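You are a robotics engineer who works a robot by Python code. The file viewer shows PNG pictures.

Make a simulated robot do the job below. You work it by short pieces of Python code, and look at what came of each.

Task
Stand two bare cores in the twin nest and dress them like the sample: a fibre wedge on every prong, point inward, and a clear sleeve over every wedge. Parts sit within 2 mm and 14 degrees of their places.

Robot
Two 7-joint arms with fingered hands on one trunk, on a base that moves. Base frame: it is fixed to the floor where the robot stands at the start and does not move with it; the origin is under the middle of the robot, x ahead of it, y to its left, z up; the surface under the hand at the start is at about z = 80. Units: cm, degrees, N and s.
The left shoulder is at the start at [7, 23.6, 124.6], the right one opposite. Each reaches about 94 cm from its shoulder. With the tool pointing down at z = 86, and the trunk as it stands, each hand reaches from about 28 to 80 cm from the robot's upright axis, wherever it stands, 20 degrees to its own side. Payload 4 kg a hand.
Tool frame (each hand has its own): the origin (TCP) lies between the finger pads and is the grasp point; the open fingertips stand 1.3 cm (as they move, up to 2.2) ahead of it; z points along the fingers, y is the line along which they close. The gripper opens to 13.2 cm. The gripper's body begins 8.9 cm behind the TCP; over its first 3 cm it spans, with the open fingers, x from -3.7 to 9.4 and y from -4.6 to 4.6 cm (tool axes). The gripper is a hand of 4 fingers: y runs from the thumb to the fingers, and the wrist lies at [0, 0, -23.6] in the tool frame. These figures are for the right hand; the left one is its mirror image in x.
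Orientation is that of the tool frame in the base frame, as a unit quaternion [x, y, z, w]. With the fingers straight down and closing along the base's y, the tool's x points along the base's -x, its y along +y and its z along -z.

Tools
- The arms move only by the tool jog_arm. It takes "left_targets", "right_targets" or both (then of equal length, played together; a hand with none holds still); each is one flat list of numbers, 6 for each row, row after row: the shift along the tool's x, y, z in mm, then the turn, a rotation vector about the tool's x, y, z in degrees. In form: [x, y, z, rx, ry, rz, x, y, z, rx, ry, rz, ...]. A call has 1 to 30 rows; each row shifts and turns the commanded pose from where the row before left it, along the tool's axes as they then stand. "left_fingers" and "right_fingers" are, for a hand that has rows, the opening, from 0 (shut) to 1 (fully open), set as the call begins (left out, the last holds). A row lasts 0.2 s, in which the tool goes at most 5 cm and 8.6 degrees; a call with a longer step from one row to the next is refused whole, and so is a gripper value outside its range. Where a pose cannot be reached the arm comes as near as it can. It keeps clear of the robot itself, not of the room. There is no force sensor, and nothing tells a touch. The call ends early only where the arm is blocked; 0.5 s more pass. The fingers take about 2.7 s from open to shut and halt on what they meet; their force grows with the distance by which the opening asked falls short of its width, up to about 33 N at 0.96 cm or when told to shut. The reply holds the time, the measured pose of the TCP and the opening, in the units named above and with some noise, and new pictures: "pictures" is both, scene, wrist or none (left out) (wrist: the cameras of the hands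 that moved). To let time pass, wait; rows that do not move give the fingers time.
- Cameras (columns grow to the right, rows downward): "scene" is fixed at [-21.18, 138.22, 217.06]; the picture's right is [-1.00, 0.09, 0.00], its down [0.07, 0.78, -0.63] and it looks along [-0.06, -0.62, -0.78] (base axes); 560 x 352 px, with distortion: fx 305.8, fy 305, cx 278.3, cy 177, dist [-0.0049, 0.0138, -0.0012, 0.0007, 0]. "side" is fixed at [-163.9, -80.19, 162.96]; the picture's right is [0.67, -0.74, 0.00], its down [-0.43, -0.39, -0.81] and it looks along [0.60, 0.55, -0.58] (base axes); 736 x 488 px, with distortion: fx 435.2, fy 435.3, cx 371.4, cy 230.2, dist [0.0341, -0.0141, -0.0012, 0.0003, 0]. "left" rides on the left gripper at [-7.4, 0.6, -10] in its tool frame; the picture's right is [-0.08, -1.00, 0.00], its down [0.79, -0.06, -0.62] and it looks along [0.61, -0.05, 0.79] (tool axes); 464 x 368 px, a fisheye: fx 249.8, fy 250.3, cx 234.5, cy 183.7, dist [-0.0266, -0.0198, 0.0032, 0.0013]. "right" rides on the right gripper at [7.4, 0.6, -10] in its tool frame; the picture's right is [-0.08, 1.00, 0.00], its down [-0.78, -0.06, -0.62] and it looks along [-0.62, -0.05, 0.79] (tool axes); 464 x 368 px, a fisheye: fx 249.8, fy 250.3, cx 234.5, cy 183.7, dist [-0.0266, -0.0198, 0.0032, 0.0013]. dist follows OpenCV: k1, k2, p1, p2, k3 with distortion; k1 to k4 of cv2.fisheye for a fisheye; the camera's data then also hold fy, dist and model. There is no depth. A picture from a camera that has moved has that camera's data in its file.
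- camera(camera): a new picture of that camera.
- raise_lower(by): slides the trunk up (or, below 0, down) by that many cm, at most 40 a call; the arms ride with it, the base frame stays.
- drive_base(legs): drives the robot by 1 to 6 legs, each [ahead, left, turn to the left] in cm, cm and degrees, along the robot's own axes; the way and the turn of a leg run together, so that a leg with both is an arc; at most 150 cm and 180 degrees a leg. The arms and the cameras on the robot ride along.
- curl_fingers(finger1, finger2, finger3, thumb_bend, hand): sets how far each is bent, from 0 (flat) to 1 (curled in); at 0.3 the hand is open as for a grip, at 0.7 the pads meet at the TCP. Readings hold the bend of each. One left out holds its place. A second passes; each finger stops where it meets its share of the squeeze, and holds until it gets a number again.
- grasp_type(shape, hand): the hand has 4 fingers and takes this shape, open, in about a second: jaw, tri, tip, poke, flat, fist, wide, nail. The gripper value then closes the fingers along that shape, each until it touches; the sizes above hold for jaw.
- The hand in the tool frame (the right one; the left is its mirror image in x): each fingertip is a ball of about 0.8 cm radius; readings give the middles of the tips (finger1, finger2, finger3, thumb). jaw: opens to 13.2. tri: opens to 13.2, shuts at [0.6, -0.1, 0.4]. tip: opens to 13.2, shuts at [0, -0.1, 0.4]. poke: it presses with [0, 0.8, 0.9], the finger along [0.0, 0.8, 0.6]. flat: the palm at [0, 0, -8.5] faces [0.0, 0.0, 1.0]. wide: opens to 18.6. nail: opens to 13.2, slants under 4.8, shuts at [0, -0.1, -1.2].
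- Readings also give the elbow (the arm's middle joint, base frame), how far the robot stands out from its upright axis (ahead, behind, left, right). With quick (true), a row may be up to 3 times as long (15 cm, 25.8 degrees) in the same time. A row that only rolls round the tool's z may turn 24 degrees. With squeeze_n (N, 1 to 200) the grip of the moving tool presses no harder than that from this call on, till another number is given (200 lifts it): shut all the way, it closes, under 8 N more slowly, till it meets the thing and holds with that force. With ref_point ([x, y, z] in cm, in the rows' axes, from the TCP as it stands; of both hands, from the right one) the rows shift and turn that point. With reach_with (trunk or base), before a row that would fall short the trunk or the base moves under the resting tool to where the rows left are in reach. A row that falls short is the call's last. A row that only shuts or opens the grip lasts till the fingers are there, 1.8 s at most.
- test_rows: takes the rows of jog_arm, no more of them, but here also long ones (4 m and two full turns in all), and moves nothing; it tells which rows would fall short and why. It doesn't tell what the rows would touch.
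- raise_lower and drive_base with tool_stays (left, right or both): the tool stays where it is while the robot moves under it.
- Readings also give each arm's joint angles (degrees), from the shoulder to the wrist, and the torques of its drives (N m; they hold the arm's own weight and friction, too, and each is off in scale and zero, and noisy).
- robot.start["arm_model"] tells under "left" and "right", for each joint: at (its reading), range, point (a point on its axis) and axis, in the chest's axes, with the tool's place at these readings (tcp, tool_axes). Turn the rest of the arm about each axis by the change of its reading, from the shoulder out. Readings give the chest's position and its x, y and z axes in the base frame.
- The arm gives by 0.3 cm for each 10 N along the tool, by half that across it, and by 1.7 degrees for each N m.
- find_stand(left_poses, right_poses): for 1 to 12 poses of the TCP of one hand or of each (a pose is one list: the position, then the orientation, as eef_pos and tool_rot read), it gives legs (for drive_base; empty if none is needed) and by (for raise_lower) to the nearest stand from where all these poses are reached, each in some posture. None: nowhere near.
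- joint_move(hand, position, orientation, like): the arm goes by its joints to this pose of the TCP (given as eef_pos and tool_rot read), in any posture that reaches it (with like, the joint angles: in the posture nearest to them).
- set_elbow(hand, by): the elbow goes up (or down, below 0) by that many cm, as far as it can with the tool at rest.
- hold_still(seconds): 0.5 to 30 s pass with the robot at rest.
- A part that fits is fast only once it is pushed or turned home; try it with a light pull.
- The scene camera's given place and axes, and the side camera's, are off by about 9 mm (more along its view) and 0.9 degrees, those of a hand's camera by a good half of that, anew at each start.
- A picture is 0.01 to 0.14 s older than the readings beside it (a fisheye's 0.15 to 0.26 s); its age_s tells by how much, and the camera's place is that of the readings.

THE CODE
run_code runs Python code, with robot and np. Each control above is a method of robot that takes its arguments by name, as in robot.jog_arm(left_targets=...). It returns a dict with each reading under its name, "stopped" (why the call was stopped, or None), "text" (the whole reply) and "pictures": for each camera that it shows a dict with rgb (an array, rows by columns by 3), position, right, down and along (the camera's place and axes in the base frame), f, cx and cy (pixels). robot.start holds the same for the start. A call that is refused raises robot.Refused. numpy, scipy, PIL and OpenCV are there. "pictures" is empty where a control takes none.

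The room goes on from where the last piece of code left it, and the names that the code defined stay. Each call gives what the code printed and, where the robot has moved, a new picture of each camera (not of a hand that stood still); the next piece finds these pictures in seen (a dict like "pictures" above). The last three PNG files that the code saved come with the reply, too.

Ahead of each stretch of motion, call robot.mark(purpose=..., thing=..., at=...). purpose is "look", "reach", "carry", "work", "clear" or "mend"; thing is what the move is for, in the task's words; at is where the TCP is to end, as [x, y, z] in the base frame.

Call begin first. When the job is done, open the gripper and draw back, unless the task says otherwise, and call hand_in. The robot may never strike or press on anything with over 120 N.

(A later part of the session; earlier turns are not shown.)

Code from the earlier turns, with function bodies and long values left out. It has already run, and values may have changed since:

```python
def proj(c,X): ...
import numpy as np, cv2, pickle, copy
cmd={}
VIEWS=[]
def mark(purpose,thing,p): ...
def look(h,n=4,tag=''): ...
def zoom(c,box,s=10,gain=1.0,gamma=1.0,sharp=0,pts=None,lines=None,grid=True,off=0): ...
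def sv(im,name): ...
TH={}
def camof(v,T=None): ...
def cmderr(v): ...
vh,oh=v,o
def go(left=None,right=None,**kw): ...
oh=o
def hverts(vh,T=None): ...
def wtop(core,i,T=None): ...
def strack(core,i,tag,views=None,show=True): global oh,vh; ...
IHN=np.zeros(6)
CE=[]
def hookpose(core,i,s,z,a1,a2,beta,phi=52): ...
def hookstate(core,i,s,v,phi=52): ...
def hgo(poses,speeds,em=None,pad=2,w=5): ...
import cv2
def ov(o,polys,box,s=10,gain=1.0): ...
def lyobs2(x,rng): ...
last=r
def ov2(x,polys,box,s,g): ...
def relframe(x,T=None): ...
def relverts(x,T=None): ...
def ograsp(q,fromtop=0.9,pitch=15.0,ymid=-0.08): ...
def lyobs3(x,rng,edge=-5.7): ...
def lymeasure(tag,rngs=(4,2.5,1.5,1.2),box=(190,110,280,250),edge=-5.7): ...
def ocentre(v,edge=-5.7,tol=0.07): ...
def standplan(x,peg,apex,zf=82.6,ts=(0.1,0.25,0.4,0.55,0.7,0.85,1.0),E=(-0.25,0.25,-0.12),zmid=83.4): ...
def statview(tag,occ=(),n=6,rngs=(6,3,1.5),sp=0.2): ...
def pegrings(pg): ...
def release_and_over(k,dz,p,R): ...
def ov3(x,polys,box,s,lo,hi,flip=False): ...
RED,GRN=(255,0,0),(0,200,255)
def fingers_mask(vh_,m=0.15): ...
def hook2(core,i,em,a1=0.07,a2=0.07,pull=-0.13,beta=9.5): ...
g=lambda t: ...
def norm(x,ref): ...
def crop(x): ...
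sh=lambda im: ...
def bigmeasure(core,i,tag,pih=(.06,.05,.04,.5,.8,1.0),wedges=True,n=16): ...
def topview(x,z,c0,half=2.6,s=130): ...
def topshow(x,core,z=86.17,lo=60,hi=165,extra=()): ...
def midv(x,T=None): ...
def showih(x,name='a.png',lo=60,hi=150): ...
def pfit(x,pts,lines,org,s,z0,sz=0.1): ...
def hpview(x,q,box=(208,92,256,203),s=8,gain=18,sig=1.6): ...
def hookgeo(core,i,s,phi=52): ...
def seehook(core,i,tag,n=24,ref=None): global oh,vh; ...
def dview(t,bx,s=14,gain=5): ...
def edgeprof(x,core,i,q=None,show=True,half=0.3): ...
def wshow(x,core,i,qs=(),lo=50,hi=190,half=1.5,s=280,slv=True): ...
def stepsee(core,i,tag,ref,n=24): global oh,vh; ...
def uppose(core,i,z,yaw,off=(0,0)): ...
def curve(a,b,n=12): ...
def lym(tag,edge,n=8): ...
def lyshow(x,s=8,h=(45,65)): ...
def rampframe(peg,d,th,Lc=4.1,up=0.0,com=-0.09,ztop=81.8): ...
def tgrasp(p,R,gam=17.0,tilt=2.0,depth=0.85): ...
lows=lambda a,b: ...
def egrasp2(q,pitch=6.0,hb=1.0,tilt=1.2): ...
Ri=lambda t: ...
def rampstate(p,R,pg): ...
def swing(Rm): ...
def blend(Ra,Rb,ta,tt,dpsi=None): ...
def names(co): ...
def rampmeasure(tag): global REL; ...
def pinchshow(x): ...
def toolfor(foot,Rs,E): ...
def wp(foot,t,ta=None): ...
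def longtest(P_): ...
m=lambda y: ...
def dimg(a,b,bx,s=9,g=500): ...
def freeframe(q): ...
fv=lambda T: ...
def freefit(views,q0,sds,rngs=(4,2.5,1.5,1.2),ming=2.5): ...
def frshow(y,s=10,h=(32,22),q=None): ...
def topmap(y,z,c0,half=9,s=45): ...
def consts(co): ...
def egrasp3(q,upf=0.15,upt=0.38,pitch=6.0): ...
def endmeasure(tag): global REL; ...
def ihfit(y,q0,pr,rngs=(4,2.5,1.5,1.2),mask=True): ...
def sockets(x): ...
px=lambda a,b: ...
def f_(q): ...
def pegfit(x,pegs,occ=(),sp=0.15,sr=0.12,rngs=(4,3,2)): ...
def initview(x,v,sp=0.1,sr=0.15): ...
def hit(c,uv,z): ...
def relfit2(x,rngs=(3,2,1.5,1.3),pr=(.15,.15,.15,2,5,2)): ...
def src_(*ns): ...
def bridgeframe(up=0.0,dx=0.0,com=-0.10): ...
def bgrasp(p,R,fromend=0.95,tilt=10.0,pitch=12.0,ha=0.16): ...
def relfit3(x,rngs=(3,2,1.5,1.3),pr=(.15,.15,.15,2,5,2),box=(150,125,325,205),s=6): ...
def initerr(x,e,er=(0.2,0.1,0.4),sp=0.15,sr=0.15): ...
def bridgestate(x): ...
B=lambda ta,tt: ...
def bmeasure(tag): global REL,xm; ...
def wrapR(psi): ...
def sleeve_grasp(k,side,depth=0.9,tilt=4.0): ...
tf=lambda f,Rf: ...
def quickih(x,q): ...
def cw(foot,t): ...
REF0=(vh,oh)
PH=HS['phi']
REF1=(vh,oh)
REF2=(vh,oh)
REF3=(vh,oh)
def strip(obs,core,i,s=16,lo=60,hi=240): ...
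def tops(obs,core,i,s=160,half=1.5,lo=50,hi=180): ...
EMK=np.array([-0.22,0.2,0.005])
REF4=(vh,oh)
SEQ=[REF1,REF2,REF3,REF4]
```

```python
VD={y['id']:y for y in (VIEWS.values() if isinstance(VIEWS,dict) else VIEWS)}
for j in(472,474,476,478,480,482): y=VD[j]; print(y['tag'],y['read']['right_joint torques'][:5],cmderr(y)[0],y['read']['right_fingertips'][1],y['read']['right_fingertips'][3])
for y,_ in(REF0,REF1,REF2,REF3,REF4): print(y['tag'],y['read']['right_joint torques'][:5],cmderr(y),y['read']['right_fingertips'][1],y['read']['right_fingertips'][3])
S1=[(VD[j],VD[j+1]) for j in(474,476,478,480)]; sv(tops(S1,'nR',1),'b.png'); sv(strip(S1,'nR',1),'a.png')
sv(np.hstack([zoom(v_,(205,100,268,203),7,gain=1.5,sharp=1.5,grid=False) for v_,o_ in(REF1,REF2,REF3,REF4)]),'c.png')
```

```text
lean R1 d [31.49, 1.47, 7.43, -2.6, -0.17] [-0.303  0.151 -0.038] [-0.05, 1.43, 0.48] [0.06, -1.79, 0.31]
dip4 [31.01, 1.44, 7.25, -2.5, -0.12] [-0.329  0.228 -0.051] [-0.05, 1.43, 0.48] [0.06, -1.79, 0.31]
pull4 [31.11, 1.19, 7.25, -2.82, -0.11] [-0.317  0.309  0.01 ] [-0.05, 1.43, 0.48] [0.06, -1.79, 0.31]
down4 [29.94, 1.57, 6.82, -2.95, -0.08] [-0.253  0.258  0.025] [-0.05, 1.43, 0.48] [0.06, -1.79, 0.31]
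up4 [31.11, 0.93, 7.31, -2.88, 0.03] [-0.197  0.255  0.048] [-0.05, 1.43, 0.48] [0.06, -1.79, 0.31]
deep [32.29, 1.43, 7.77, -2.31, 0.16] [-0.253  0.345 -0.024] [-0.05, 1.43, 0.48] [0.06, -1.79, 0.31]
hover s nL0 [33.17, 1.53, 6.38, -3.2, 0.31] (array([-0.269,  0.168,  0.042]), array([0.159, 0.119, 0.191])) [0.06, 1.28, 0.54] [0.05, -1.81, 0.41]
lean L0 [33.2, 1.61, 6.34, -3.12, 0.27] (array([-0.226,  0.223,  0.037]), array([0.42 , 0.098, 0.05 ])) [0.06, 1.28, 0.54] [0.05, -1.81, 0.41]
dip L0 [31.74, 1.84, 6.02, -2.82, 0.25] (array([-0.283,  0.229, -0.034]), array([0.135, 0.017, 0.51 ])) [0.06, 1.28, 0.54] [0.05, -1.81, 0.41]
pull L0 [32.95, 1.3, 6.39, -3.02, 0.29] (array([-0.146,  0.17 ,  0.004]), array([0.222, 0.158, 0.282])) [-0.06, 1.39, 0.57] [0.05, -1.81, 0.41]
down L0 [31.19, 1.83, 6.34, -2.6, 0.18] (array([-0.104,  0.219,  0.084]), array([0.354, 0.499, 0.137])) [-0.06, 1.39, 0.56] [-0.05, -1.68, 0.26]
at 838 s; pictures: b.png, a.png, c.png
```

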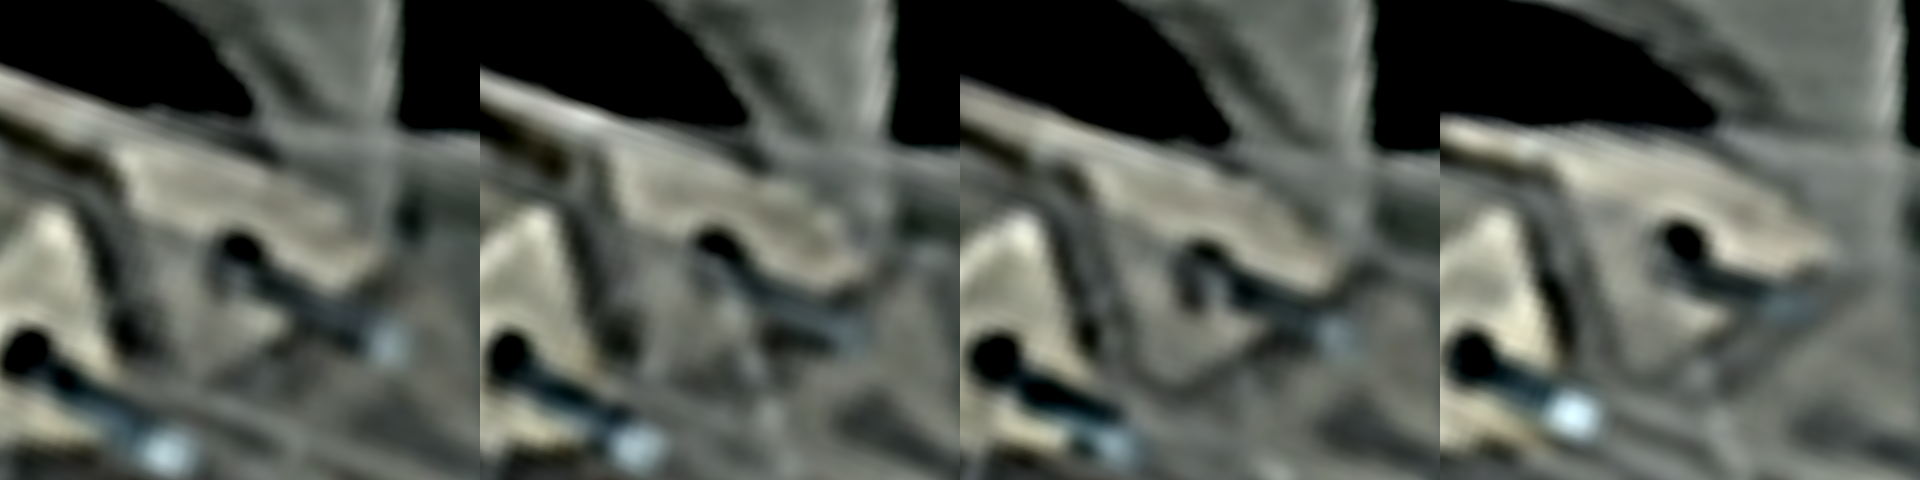

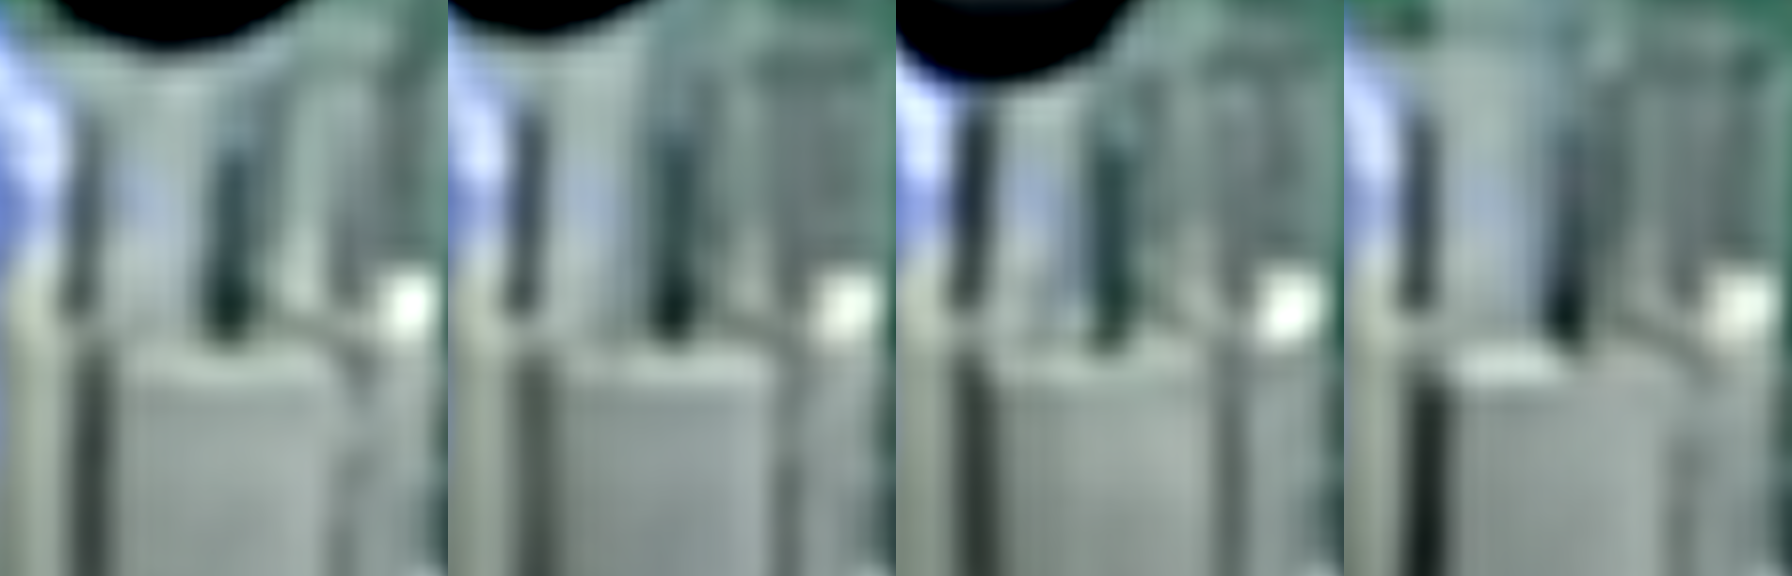

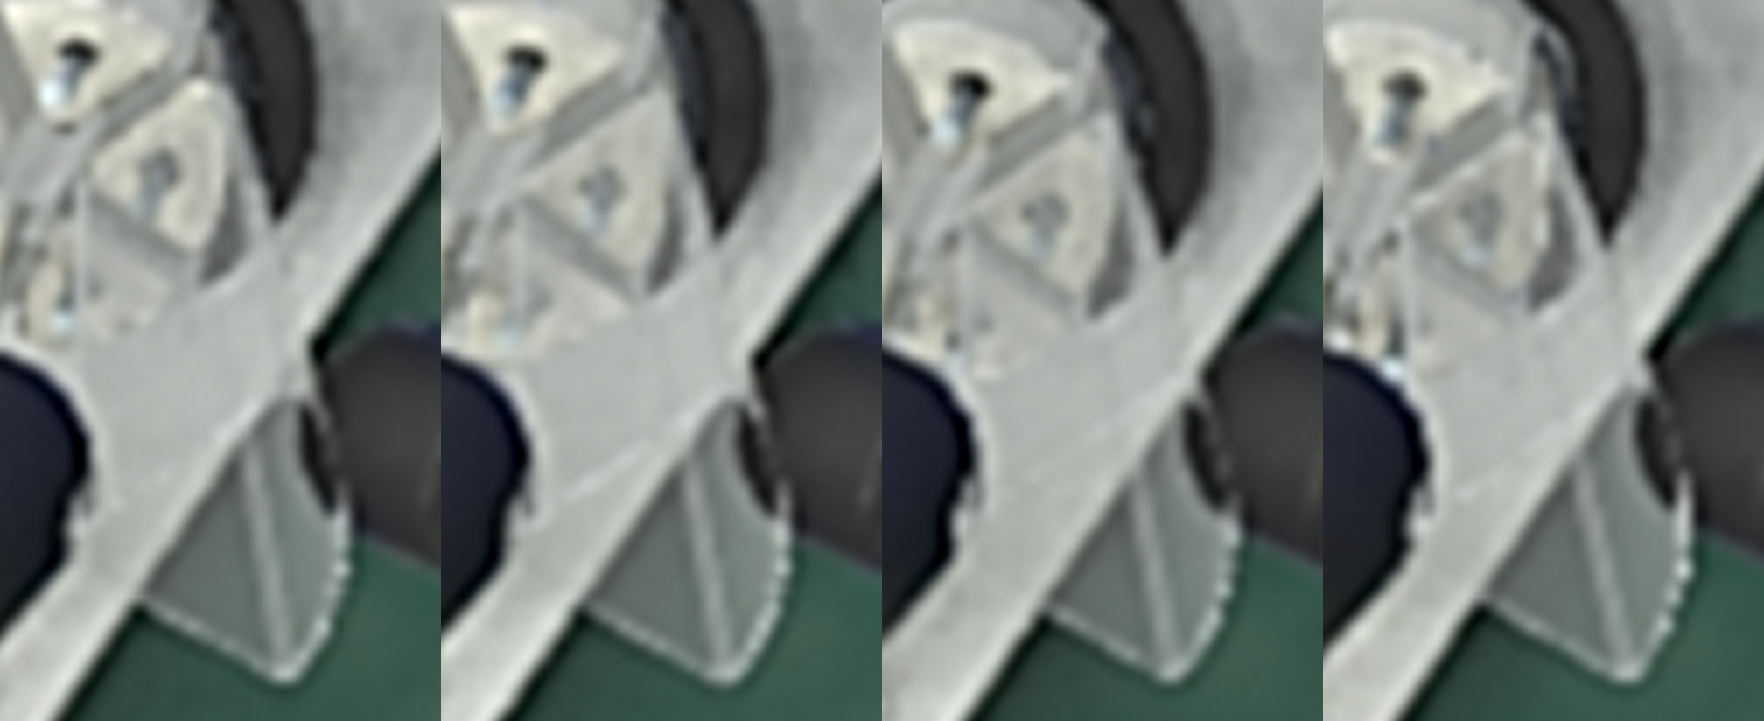

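```python
EMK=np.array([-0.23,0.21,0.025]); TH['nL'][:2]=(0.14,4.605); TH['nL'][5]=32.1; TH['zw'][0]=86.17
hgo([hookpose('nL',0,-1,*x,be,PH) for x,be in(((-0.33,-0.09,-0.11),6.0),((-0.27,-0.07,-0.09),3.0))],[0.2,0.2],em=EMK,pad=3,w=1.2)
hs,kn=stepsee('nL',0,'up L0',REF3[1]); print(last['right_fingertips'],cmderr(vh)); REF5=(vh,oh)
SEQ=[REF1,REF3,REF4,REF5]; sv(strip(SEQ,'nL',0),'a.png'); sv(tops(SEQ,'nL',0),'b.png')
```

```text
right t 839.8 at [ 1.4   5.43 92.43] yaw -54.1 err [-0.09  0.36  0.29] [0.26 0.38 0.2 ] grip 1.25 q [102.4, -1.3, -112.2, 69.0, -66.3, 23.9, 126.6]
up L0 ih [  0.644  -0.436  -6.187  -4.601  -5.488 -94.839] sd [0.02 0.01 0.01 0.12 0.14 0.29] core [ 0.132  4.616 32.494] zw 86.148 rms 0.33 0.39 0.54 cmderr [-0.176  0.259  0.115]
   wedges [[-0.04, -0.0, -0.57], [0.03, -0.01, 0.3], [-0.02, 0.02, -1.39], [-0.09, -0.07, 1.1], [-0.06, -0.03, 1.11]]
   sleeve foot against wedge top: out 0.081 tang 0.106 up -0.127 | lean 1.9 2.2 | yaw -0.9 (wedge -0.6)
   hook corner: flank -0.113 back -0.020 up -0.172 | lean 2.9 side 0.4 | yaw -0.6
   with the old grip:
   hook corner: flank -0.123 back -0.020 up -0.159 | lean 3.0 side -0.1 | yaw 0.1
   torques [31.01, 1.77, 7.03, -2.63, 0.28, 0.15, 0.04] rim [ 0.   -0.04  0.02 -1.45 -0.   -0.51]
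   edges [-0.11 -0.11 -0.09 -0.04  0.13  0.07  0.14] [-0.16 -0.12 -0.09 -0.06 -0.06  0.22  0.22  0.22] [0.06 0.07 0.08 0.08 0.08 0.1  0.07]
[[2.28, 9.26, -0.35], [-0.06, 1.39, 0.56], [-2.31, 9.01, -0.34], [-0.05, -1.68, 0.26]] (array([-0.176,  0.259,  0.115]), array([0.418, 0.509, 0.413]))
at 840 s; pictures: scene, right, side, m.png, a.png, b.png
```

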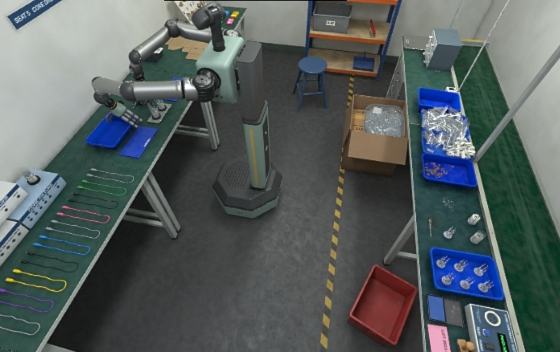

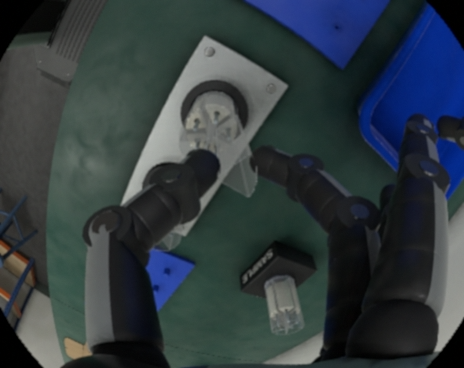

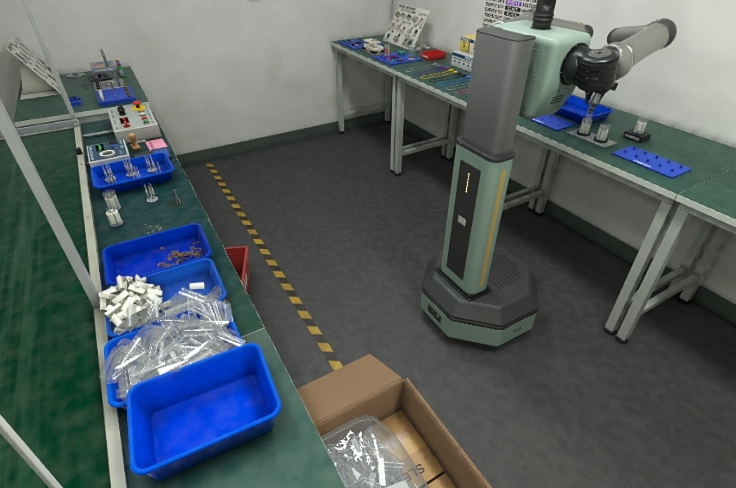

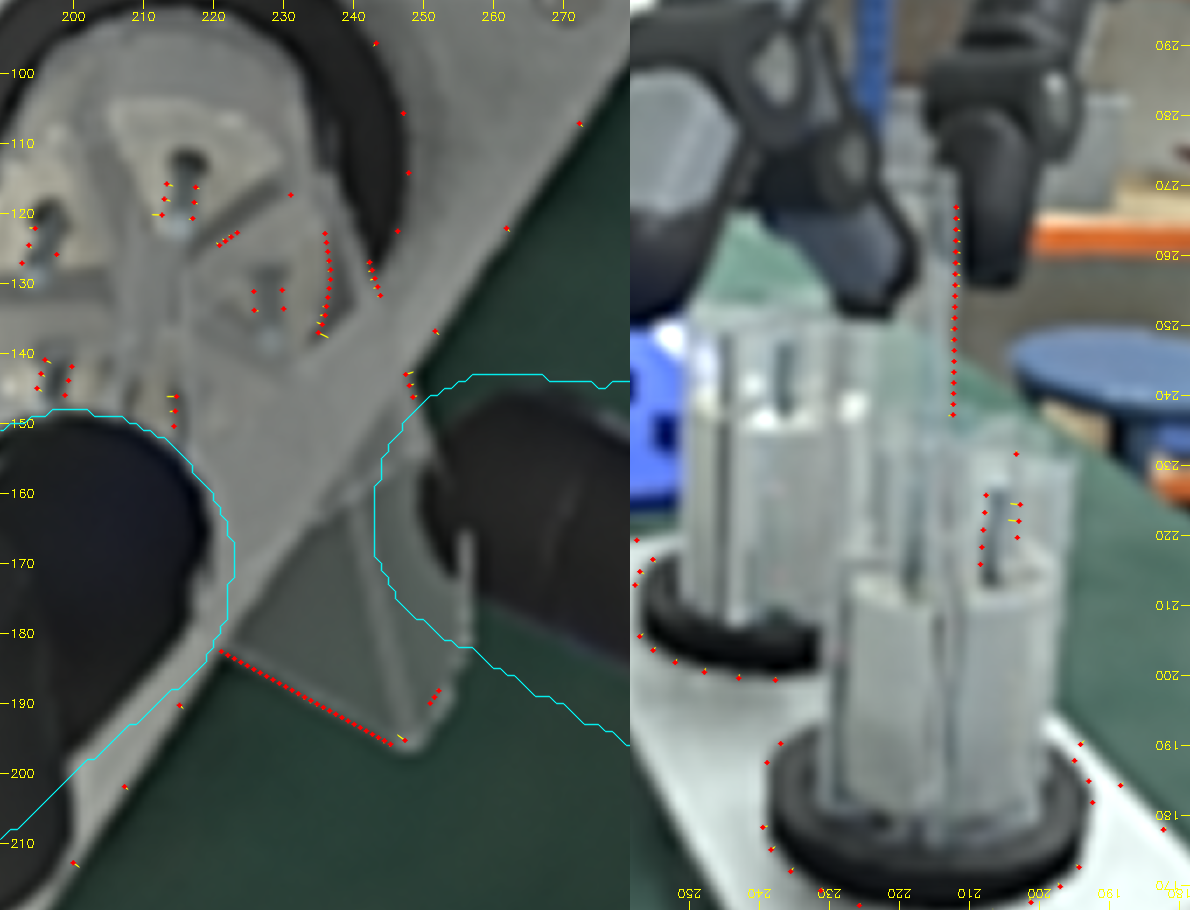

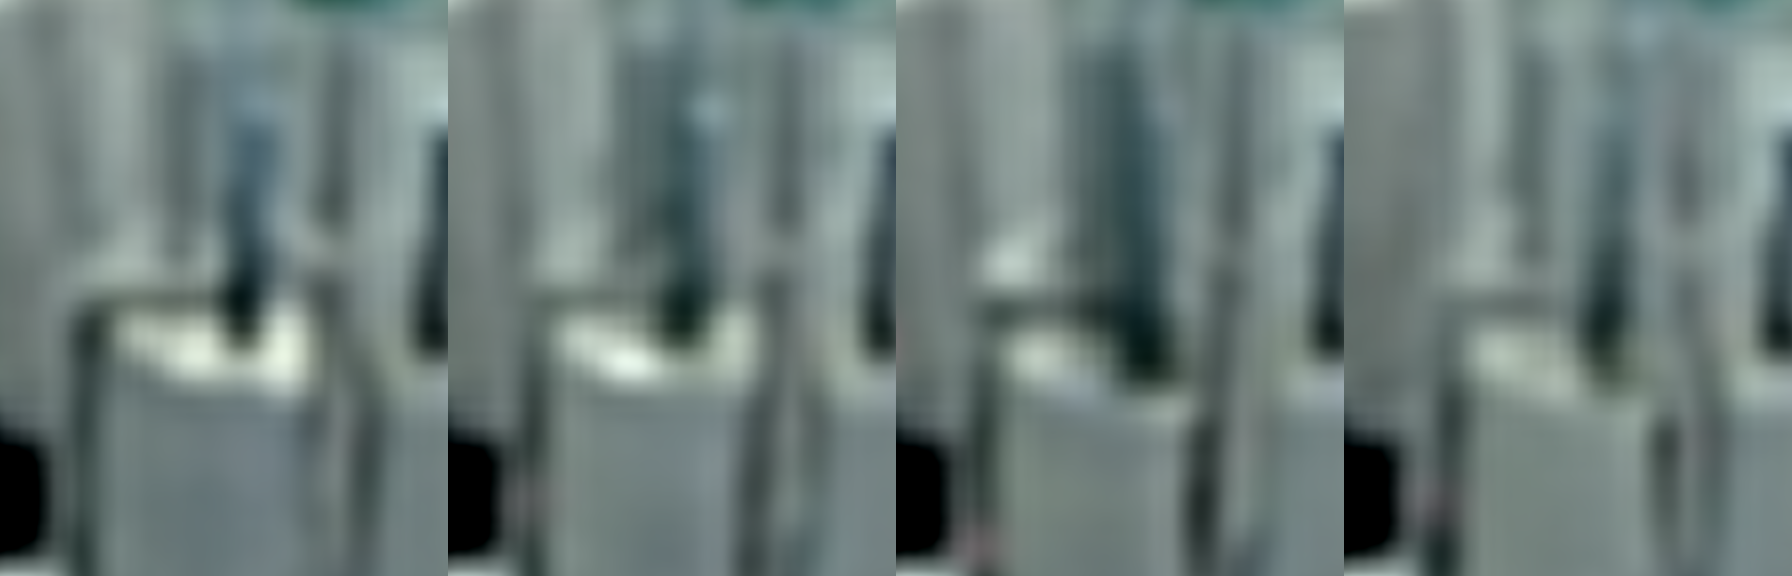

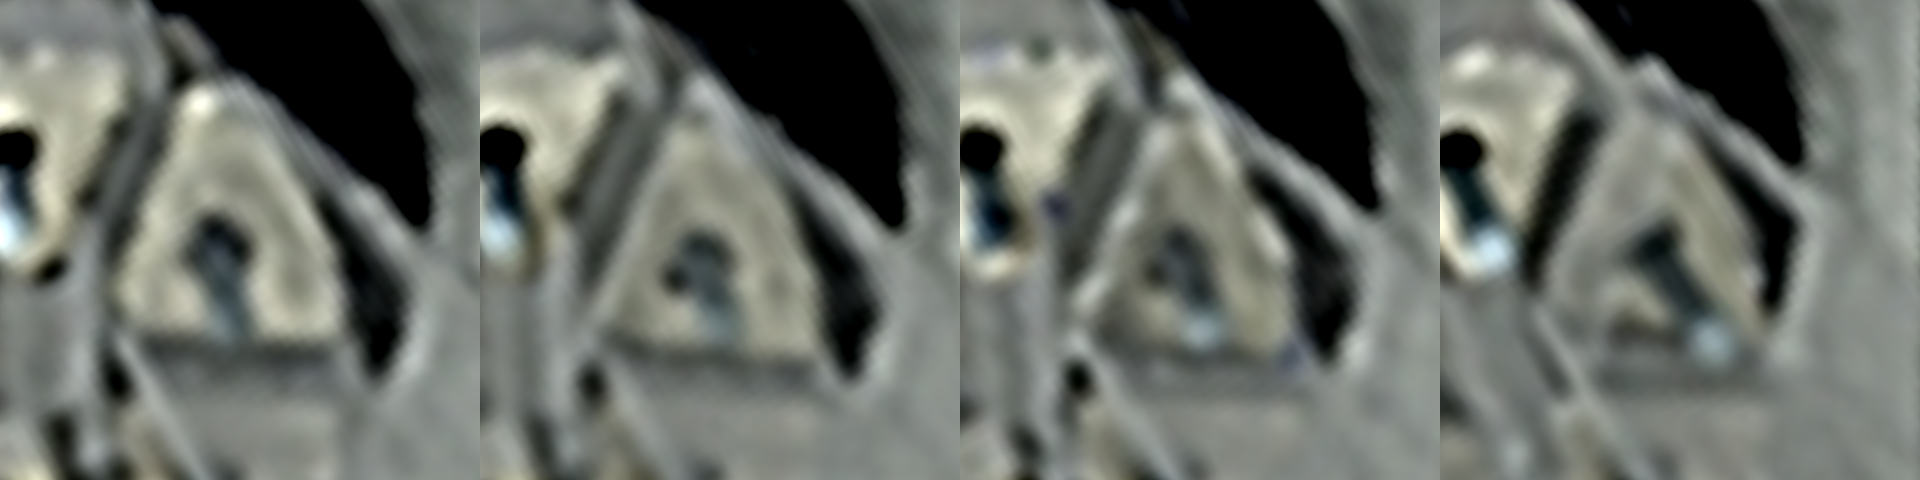

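```python
IHK=TH['ih'].copy(); v=look('right',48,tag='up L0 b'); o=look('left',48,tag='obs up L0 b'); kq=TH['qnL0'].copy(); kc=TH['nL'].copy()
TH['ih'][:]=IHK+[0,-0.03,0,-1.4,0,0]
d,sl=strack('nL',0,'up L0 b',views=(v,o),show=True); print(IHN,IHK)
TH['ih'][:]=IHN; hookstate('nL',0,-1,vh,PH); V=hverts(vh); W=wtop('nL',0)
A=ov(vh,[V[:7],W],(208,106,250,146),22,2.0); A=np.clip((A.astype(float)-120)*1.9,0,255).astype(np.uint8); sv(A,'a.png')
w=proj(camof(oh),W.mean(0)).round().astype(int); bx=(w[0]-16,w[1]-16,w[0]+16,w[1]+24); sv(ov3(oh,[(V[:7],RED),(W,GRN)],bx,24,70,220,True),'b.png')
```

```text
up L0 b core moved [-0.01   0.023 -0.191] cmderr [-0.233  0.283  0.09 ]
   sleeve foot against wedge top: out -0.025 tang 0.138 up -0.136 | lean 2.0 3.2 | yaw 0.0 (wedge -0.3)
   moved in the fingers: top [-0.02  0.02  0.04] foot [ 0.12 -0.16  0.03] ih change [ 0.19  0.01  0.06  0.04 -1.91 -0.49]
[  0.836  -0.466  -6.11   -5.661  -6.975 -94.881] [  0.647  -0.441  -6.168  -4.298  -5.069 -94.389]
   hook corner: flank 0.046 back 0.005 up -0.125 | lean 2.1 side 2.2 | yaw -0.3
at 840 s; pictures: m.png, a.png, b.png
```

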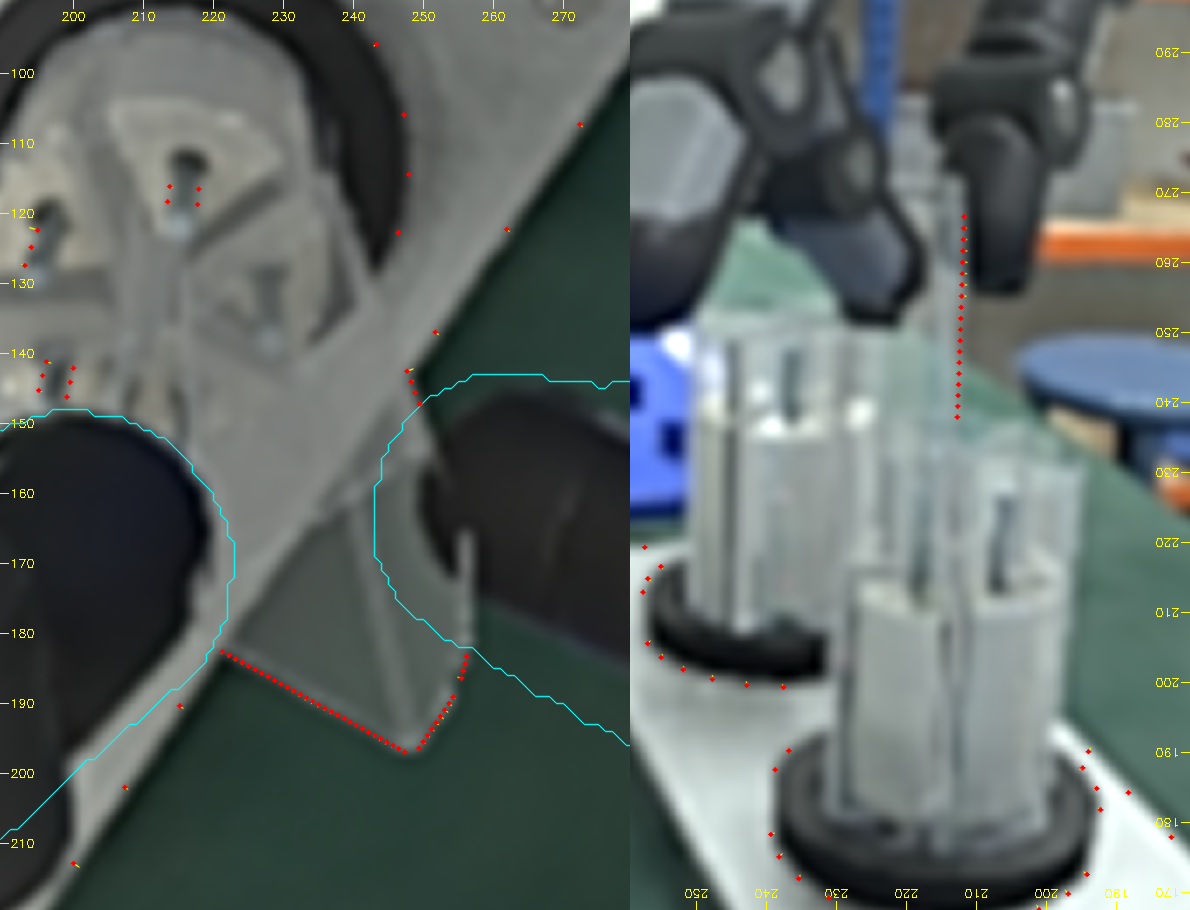

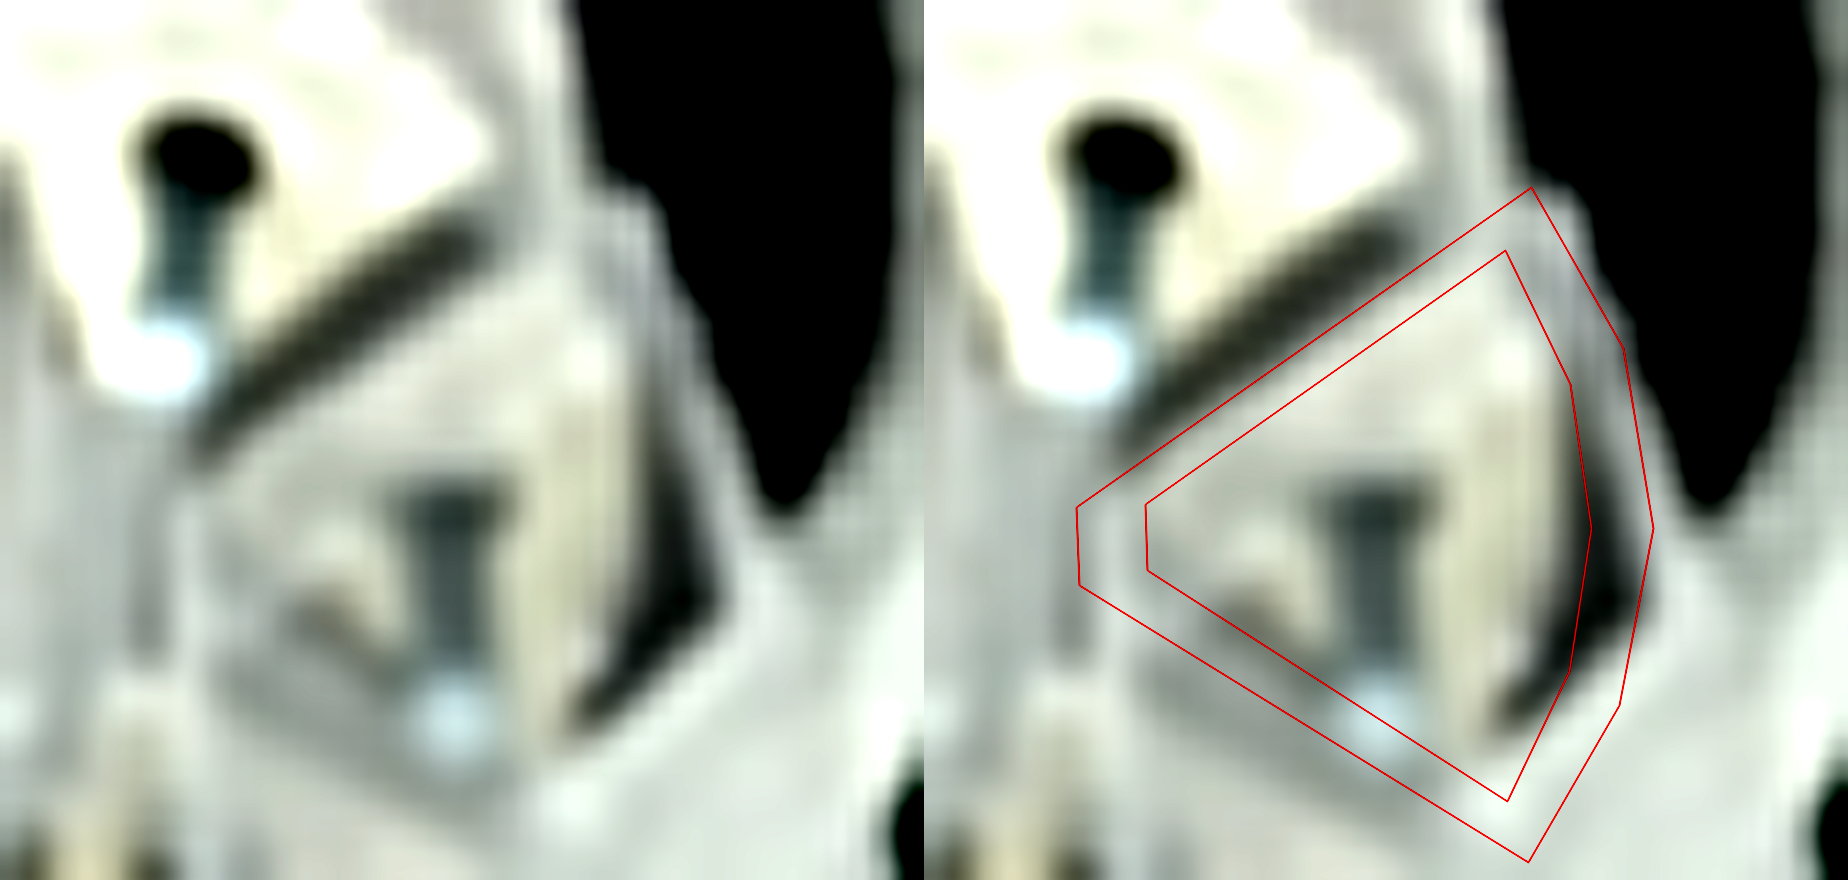

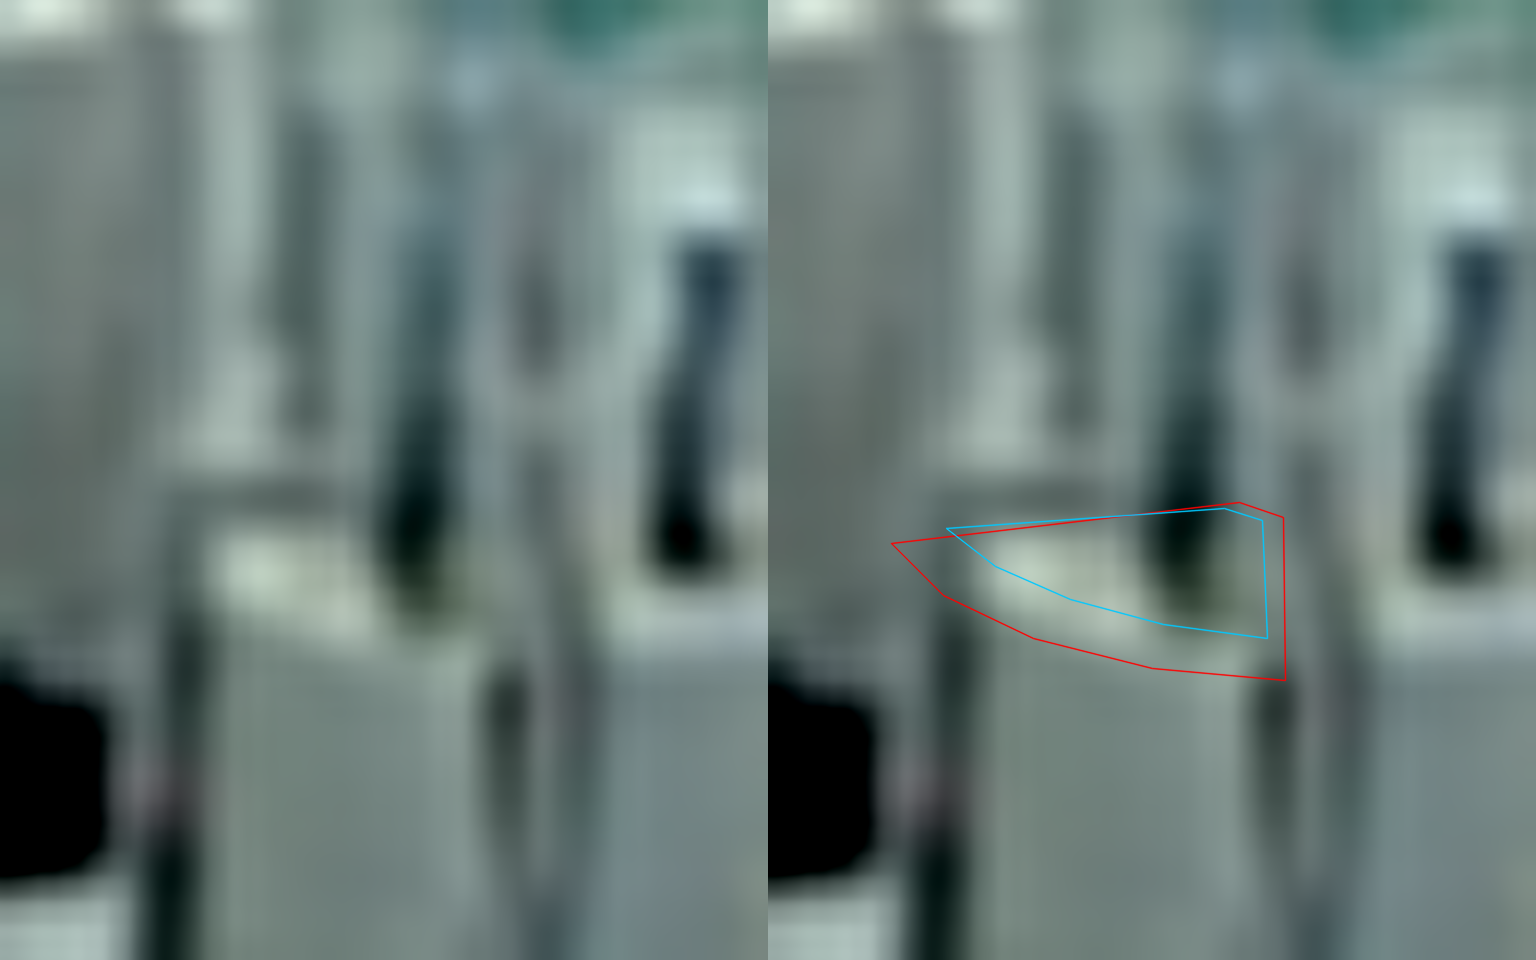

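```python
mark('mend','clear sleeve: lift the rim off the wedge',cmd['right'][0]+[0,0,0.5])
p0,R0=cmd['right']; go(right=[(p0+[0.03,-0.06,0.52],R0,0.2)],ease=False,pad=3)
v=look('right',48,tag='off L0'); o=look('left',48,tag='obs off L0'); TH['nL'][:2]=(0.135,4.615); TH['nL'][5]=32.2; TH['zw'][0]=86.17
d,sl=strack('nL',0,'off L0',views=(v,o),show=True); print(IHN,IHK,last['right_joint torques'],last['right_fingertips'])
TH['ih'][:]=IHN; hookstate('nL',0,-1,vh,PH); REF6=(vh,oh)
E,_=edgeprof(vh,'nL',0,show=False); o_=np.round([r[3] for r in E],2); print('   edges',o_[:7],o_[7:15],o_[15:]); sv(wshow(vh,'nL',0,qs=[(0.0,-0.04,-6)]),'a.png')
sv(strip([REF0,REF1,REF5,REF6],'nL',0),'b.png')
```

```text
right t 841.1 at [ 1.29  5.4  92.74] yaw -54.1 err [-0.22  0.4   0.08] [0.26 0.38 0.2 ] grip 1.35 q [102.8, -1.1, -111.8, 69.4, -66.7, 24.0, 126.7]
off L0 core moved [-0.003  0.019 -0.371] cmderr [-0.316  0.302 -0.052]
   sleeve foot against wedge top: out -0.086 tang -0.054 up 0.253 | lean 0.1 3.1 | yaw -0.2 (wedge -0.3)
   moved in the fingers: top [-0.08 -0.03  0.06] foot [ 0.03 -0.04  0.06] ih change [ 0.04 -0.    0.06  0.71 -0.61 -0.57]
[  0.877  -0.467  -6.049  -4.948  -7.588 -95.449] [  0.647  -0.441  -6.168  -4.298  -5.069 -94.389] [32.63, 2.07, 7.51, -2.6, 0.35, 0.09, 0.07] [[2.28, 9.26, -0.35], [0.05, 1.38, 0.43], [-2.31, 9.01, -0.34], [-0.05, -1.7, 0.44]]
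   hook corner: flank 0.138 back -0.055 up 0.301 | lean 1.2 side 2.0 | yaw -0.7
   edges [-0.11 -0.1  -0.04 -0.01 -0.22  0.01  0.21] [-0.16 -0.13 -0.12 -0.07  0.22  0.22  0.21  0.2 ] [0.05 0.07 0.07 0.09 0.09 0.11 0.08]
at 841 s; pictures: scene, right, side, m.png, a.png, b.png
```

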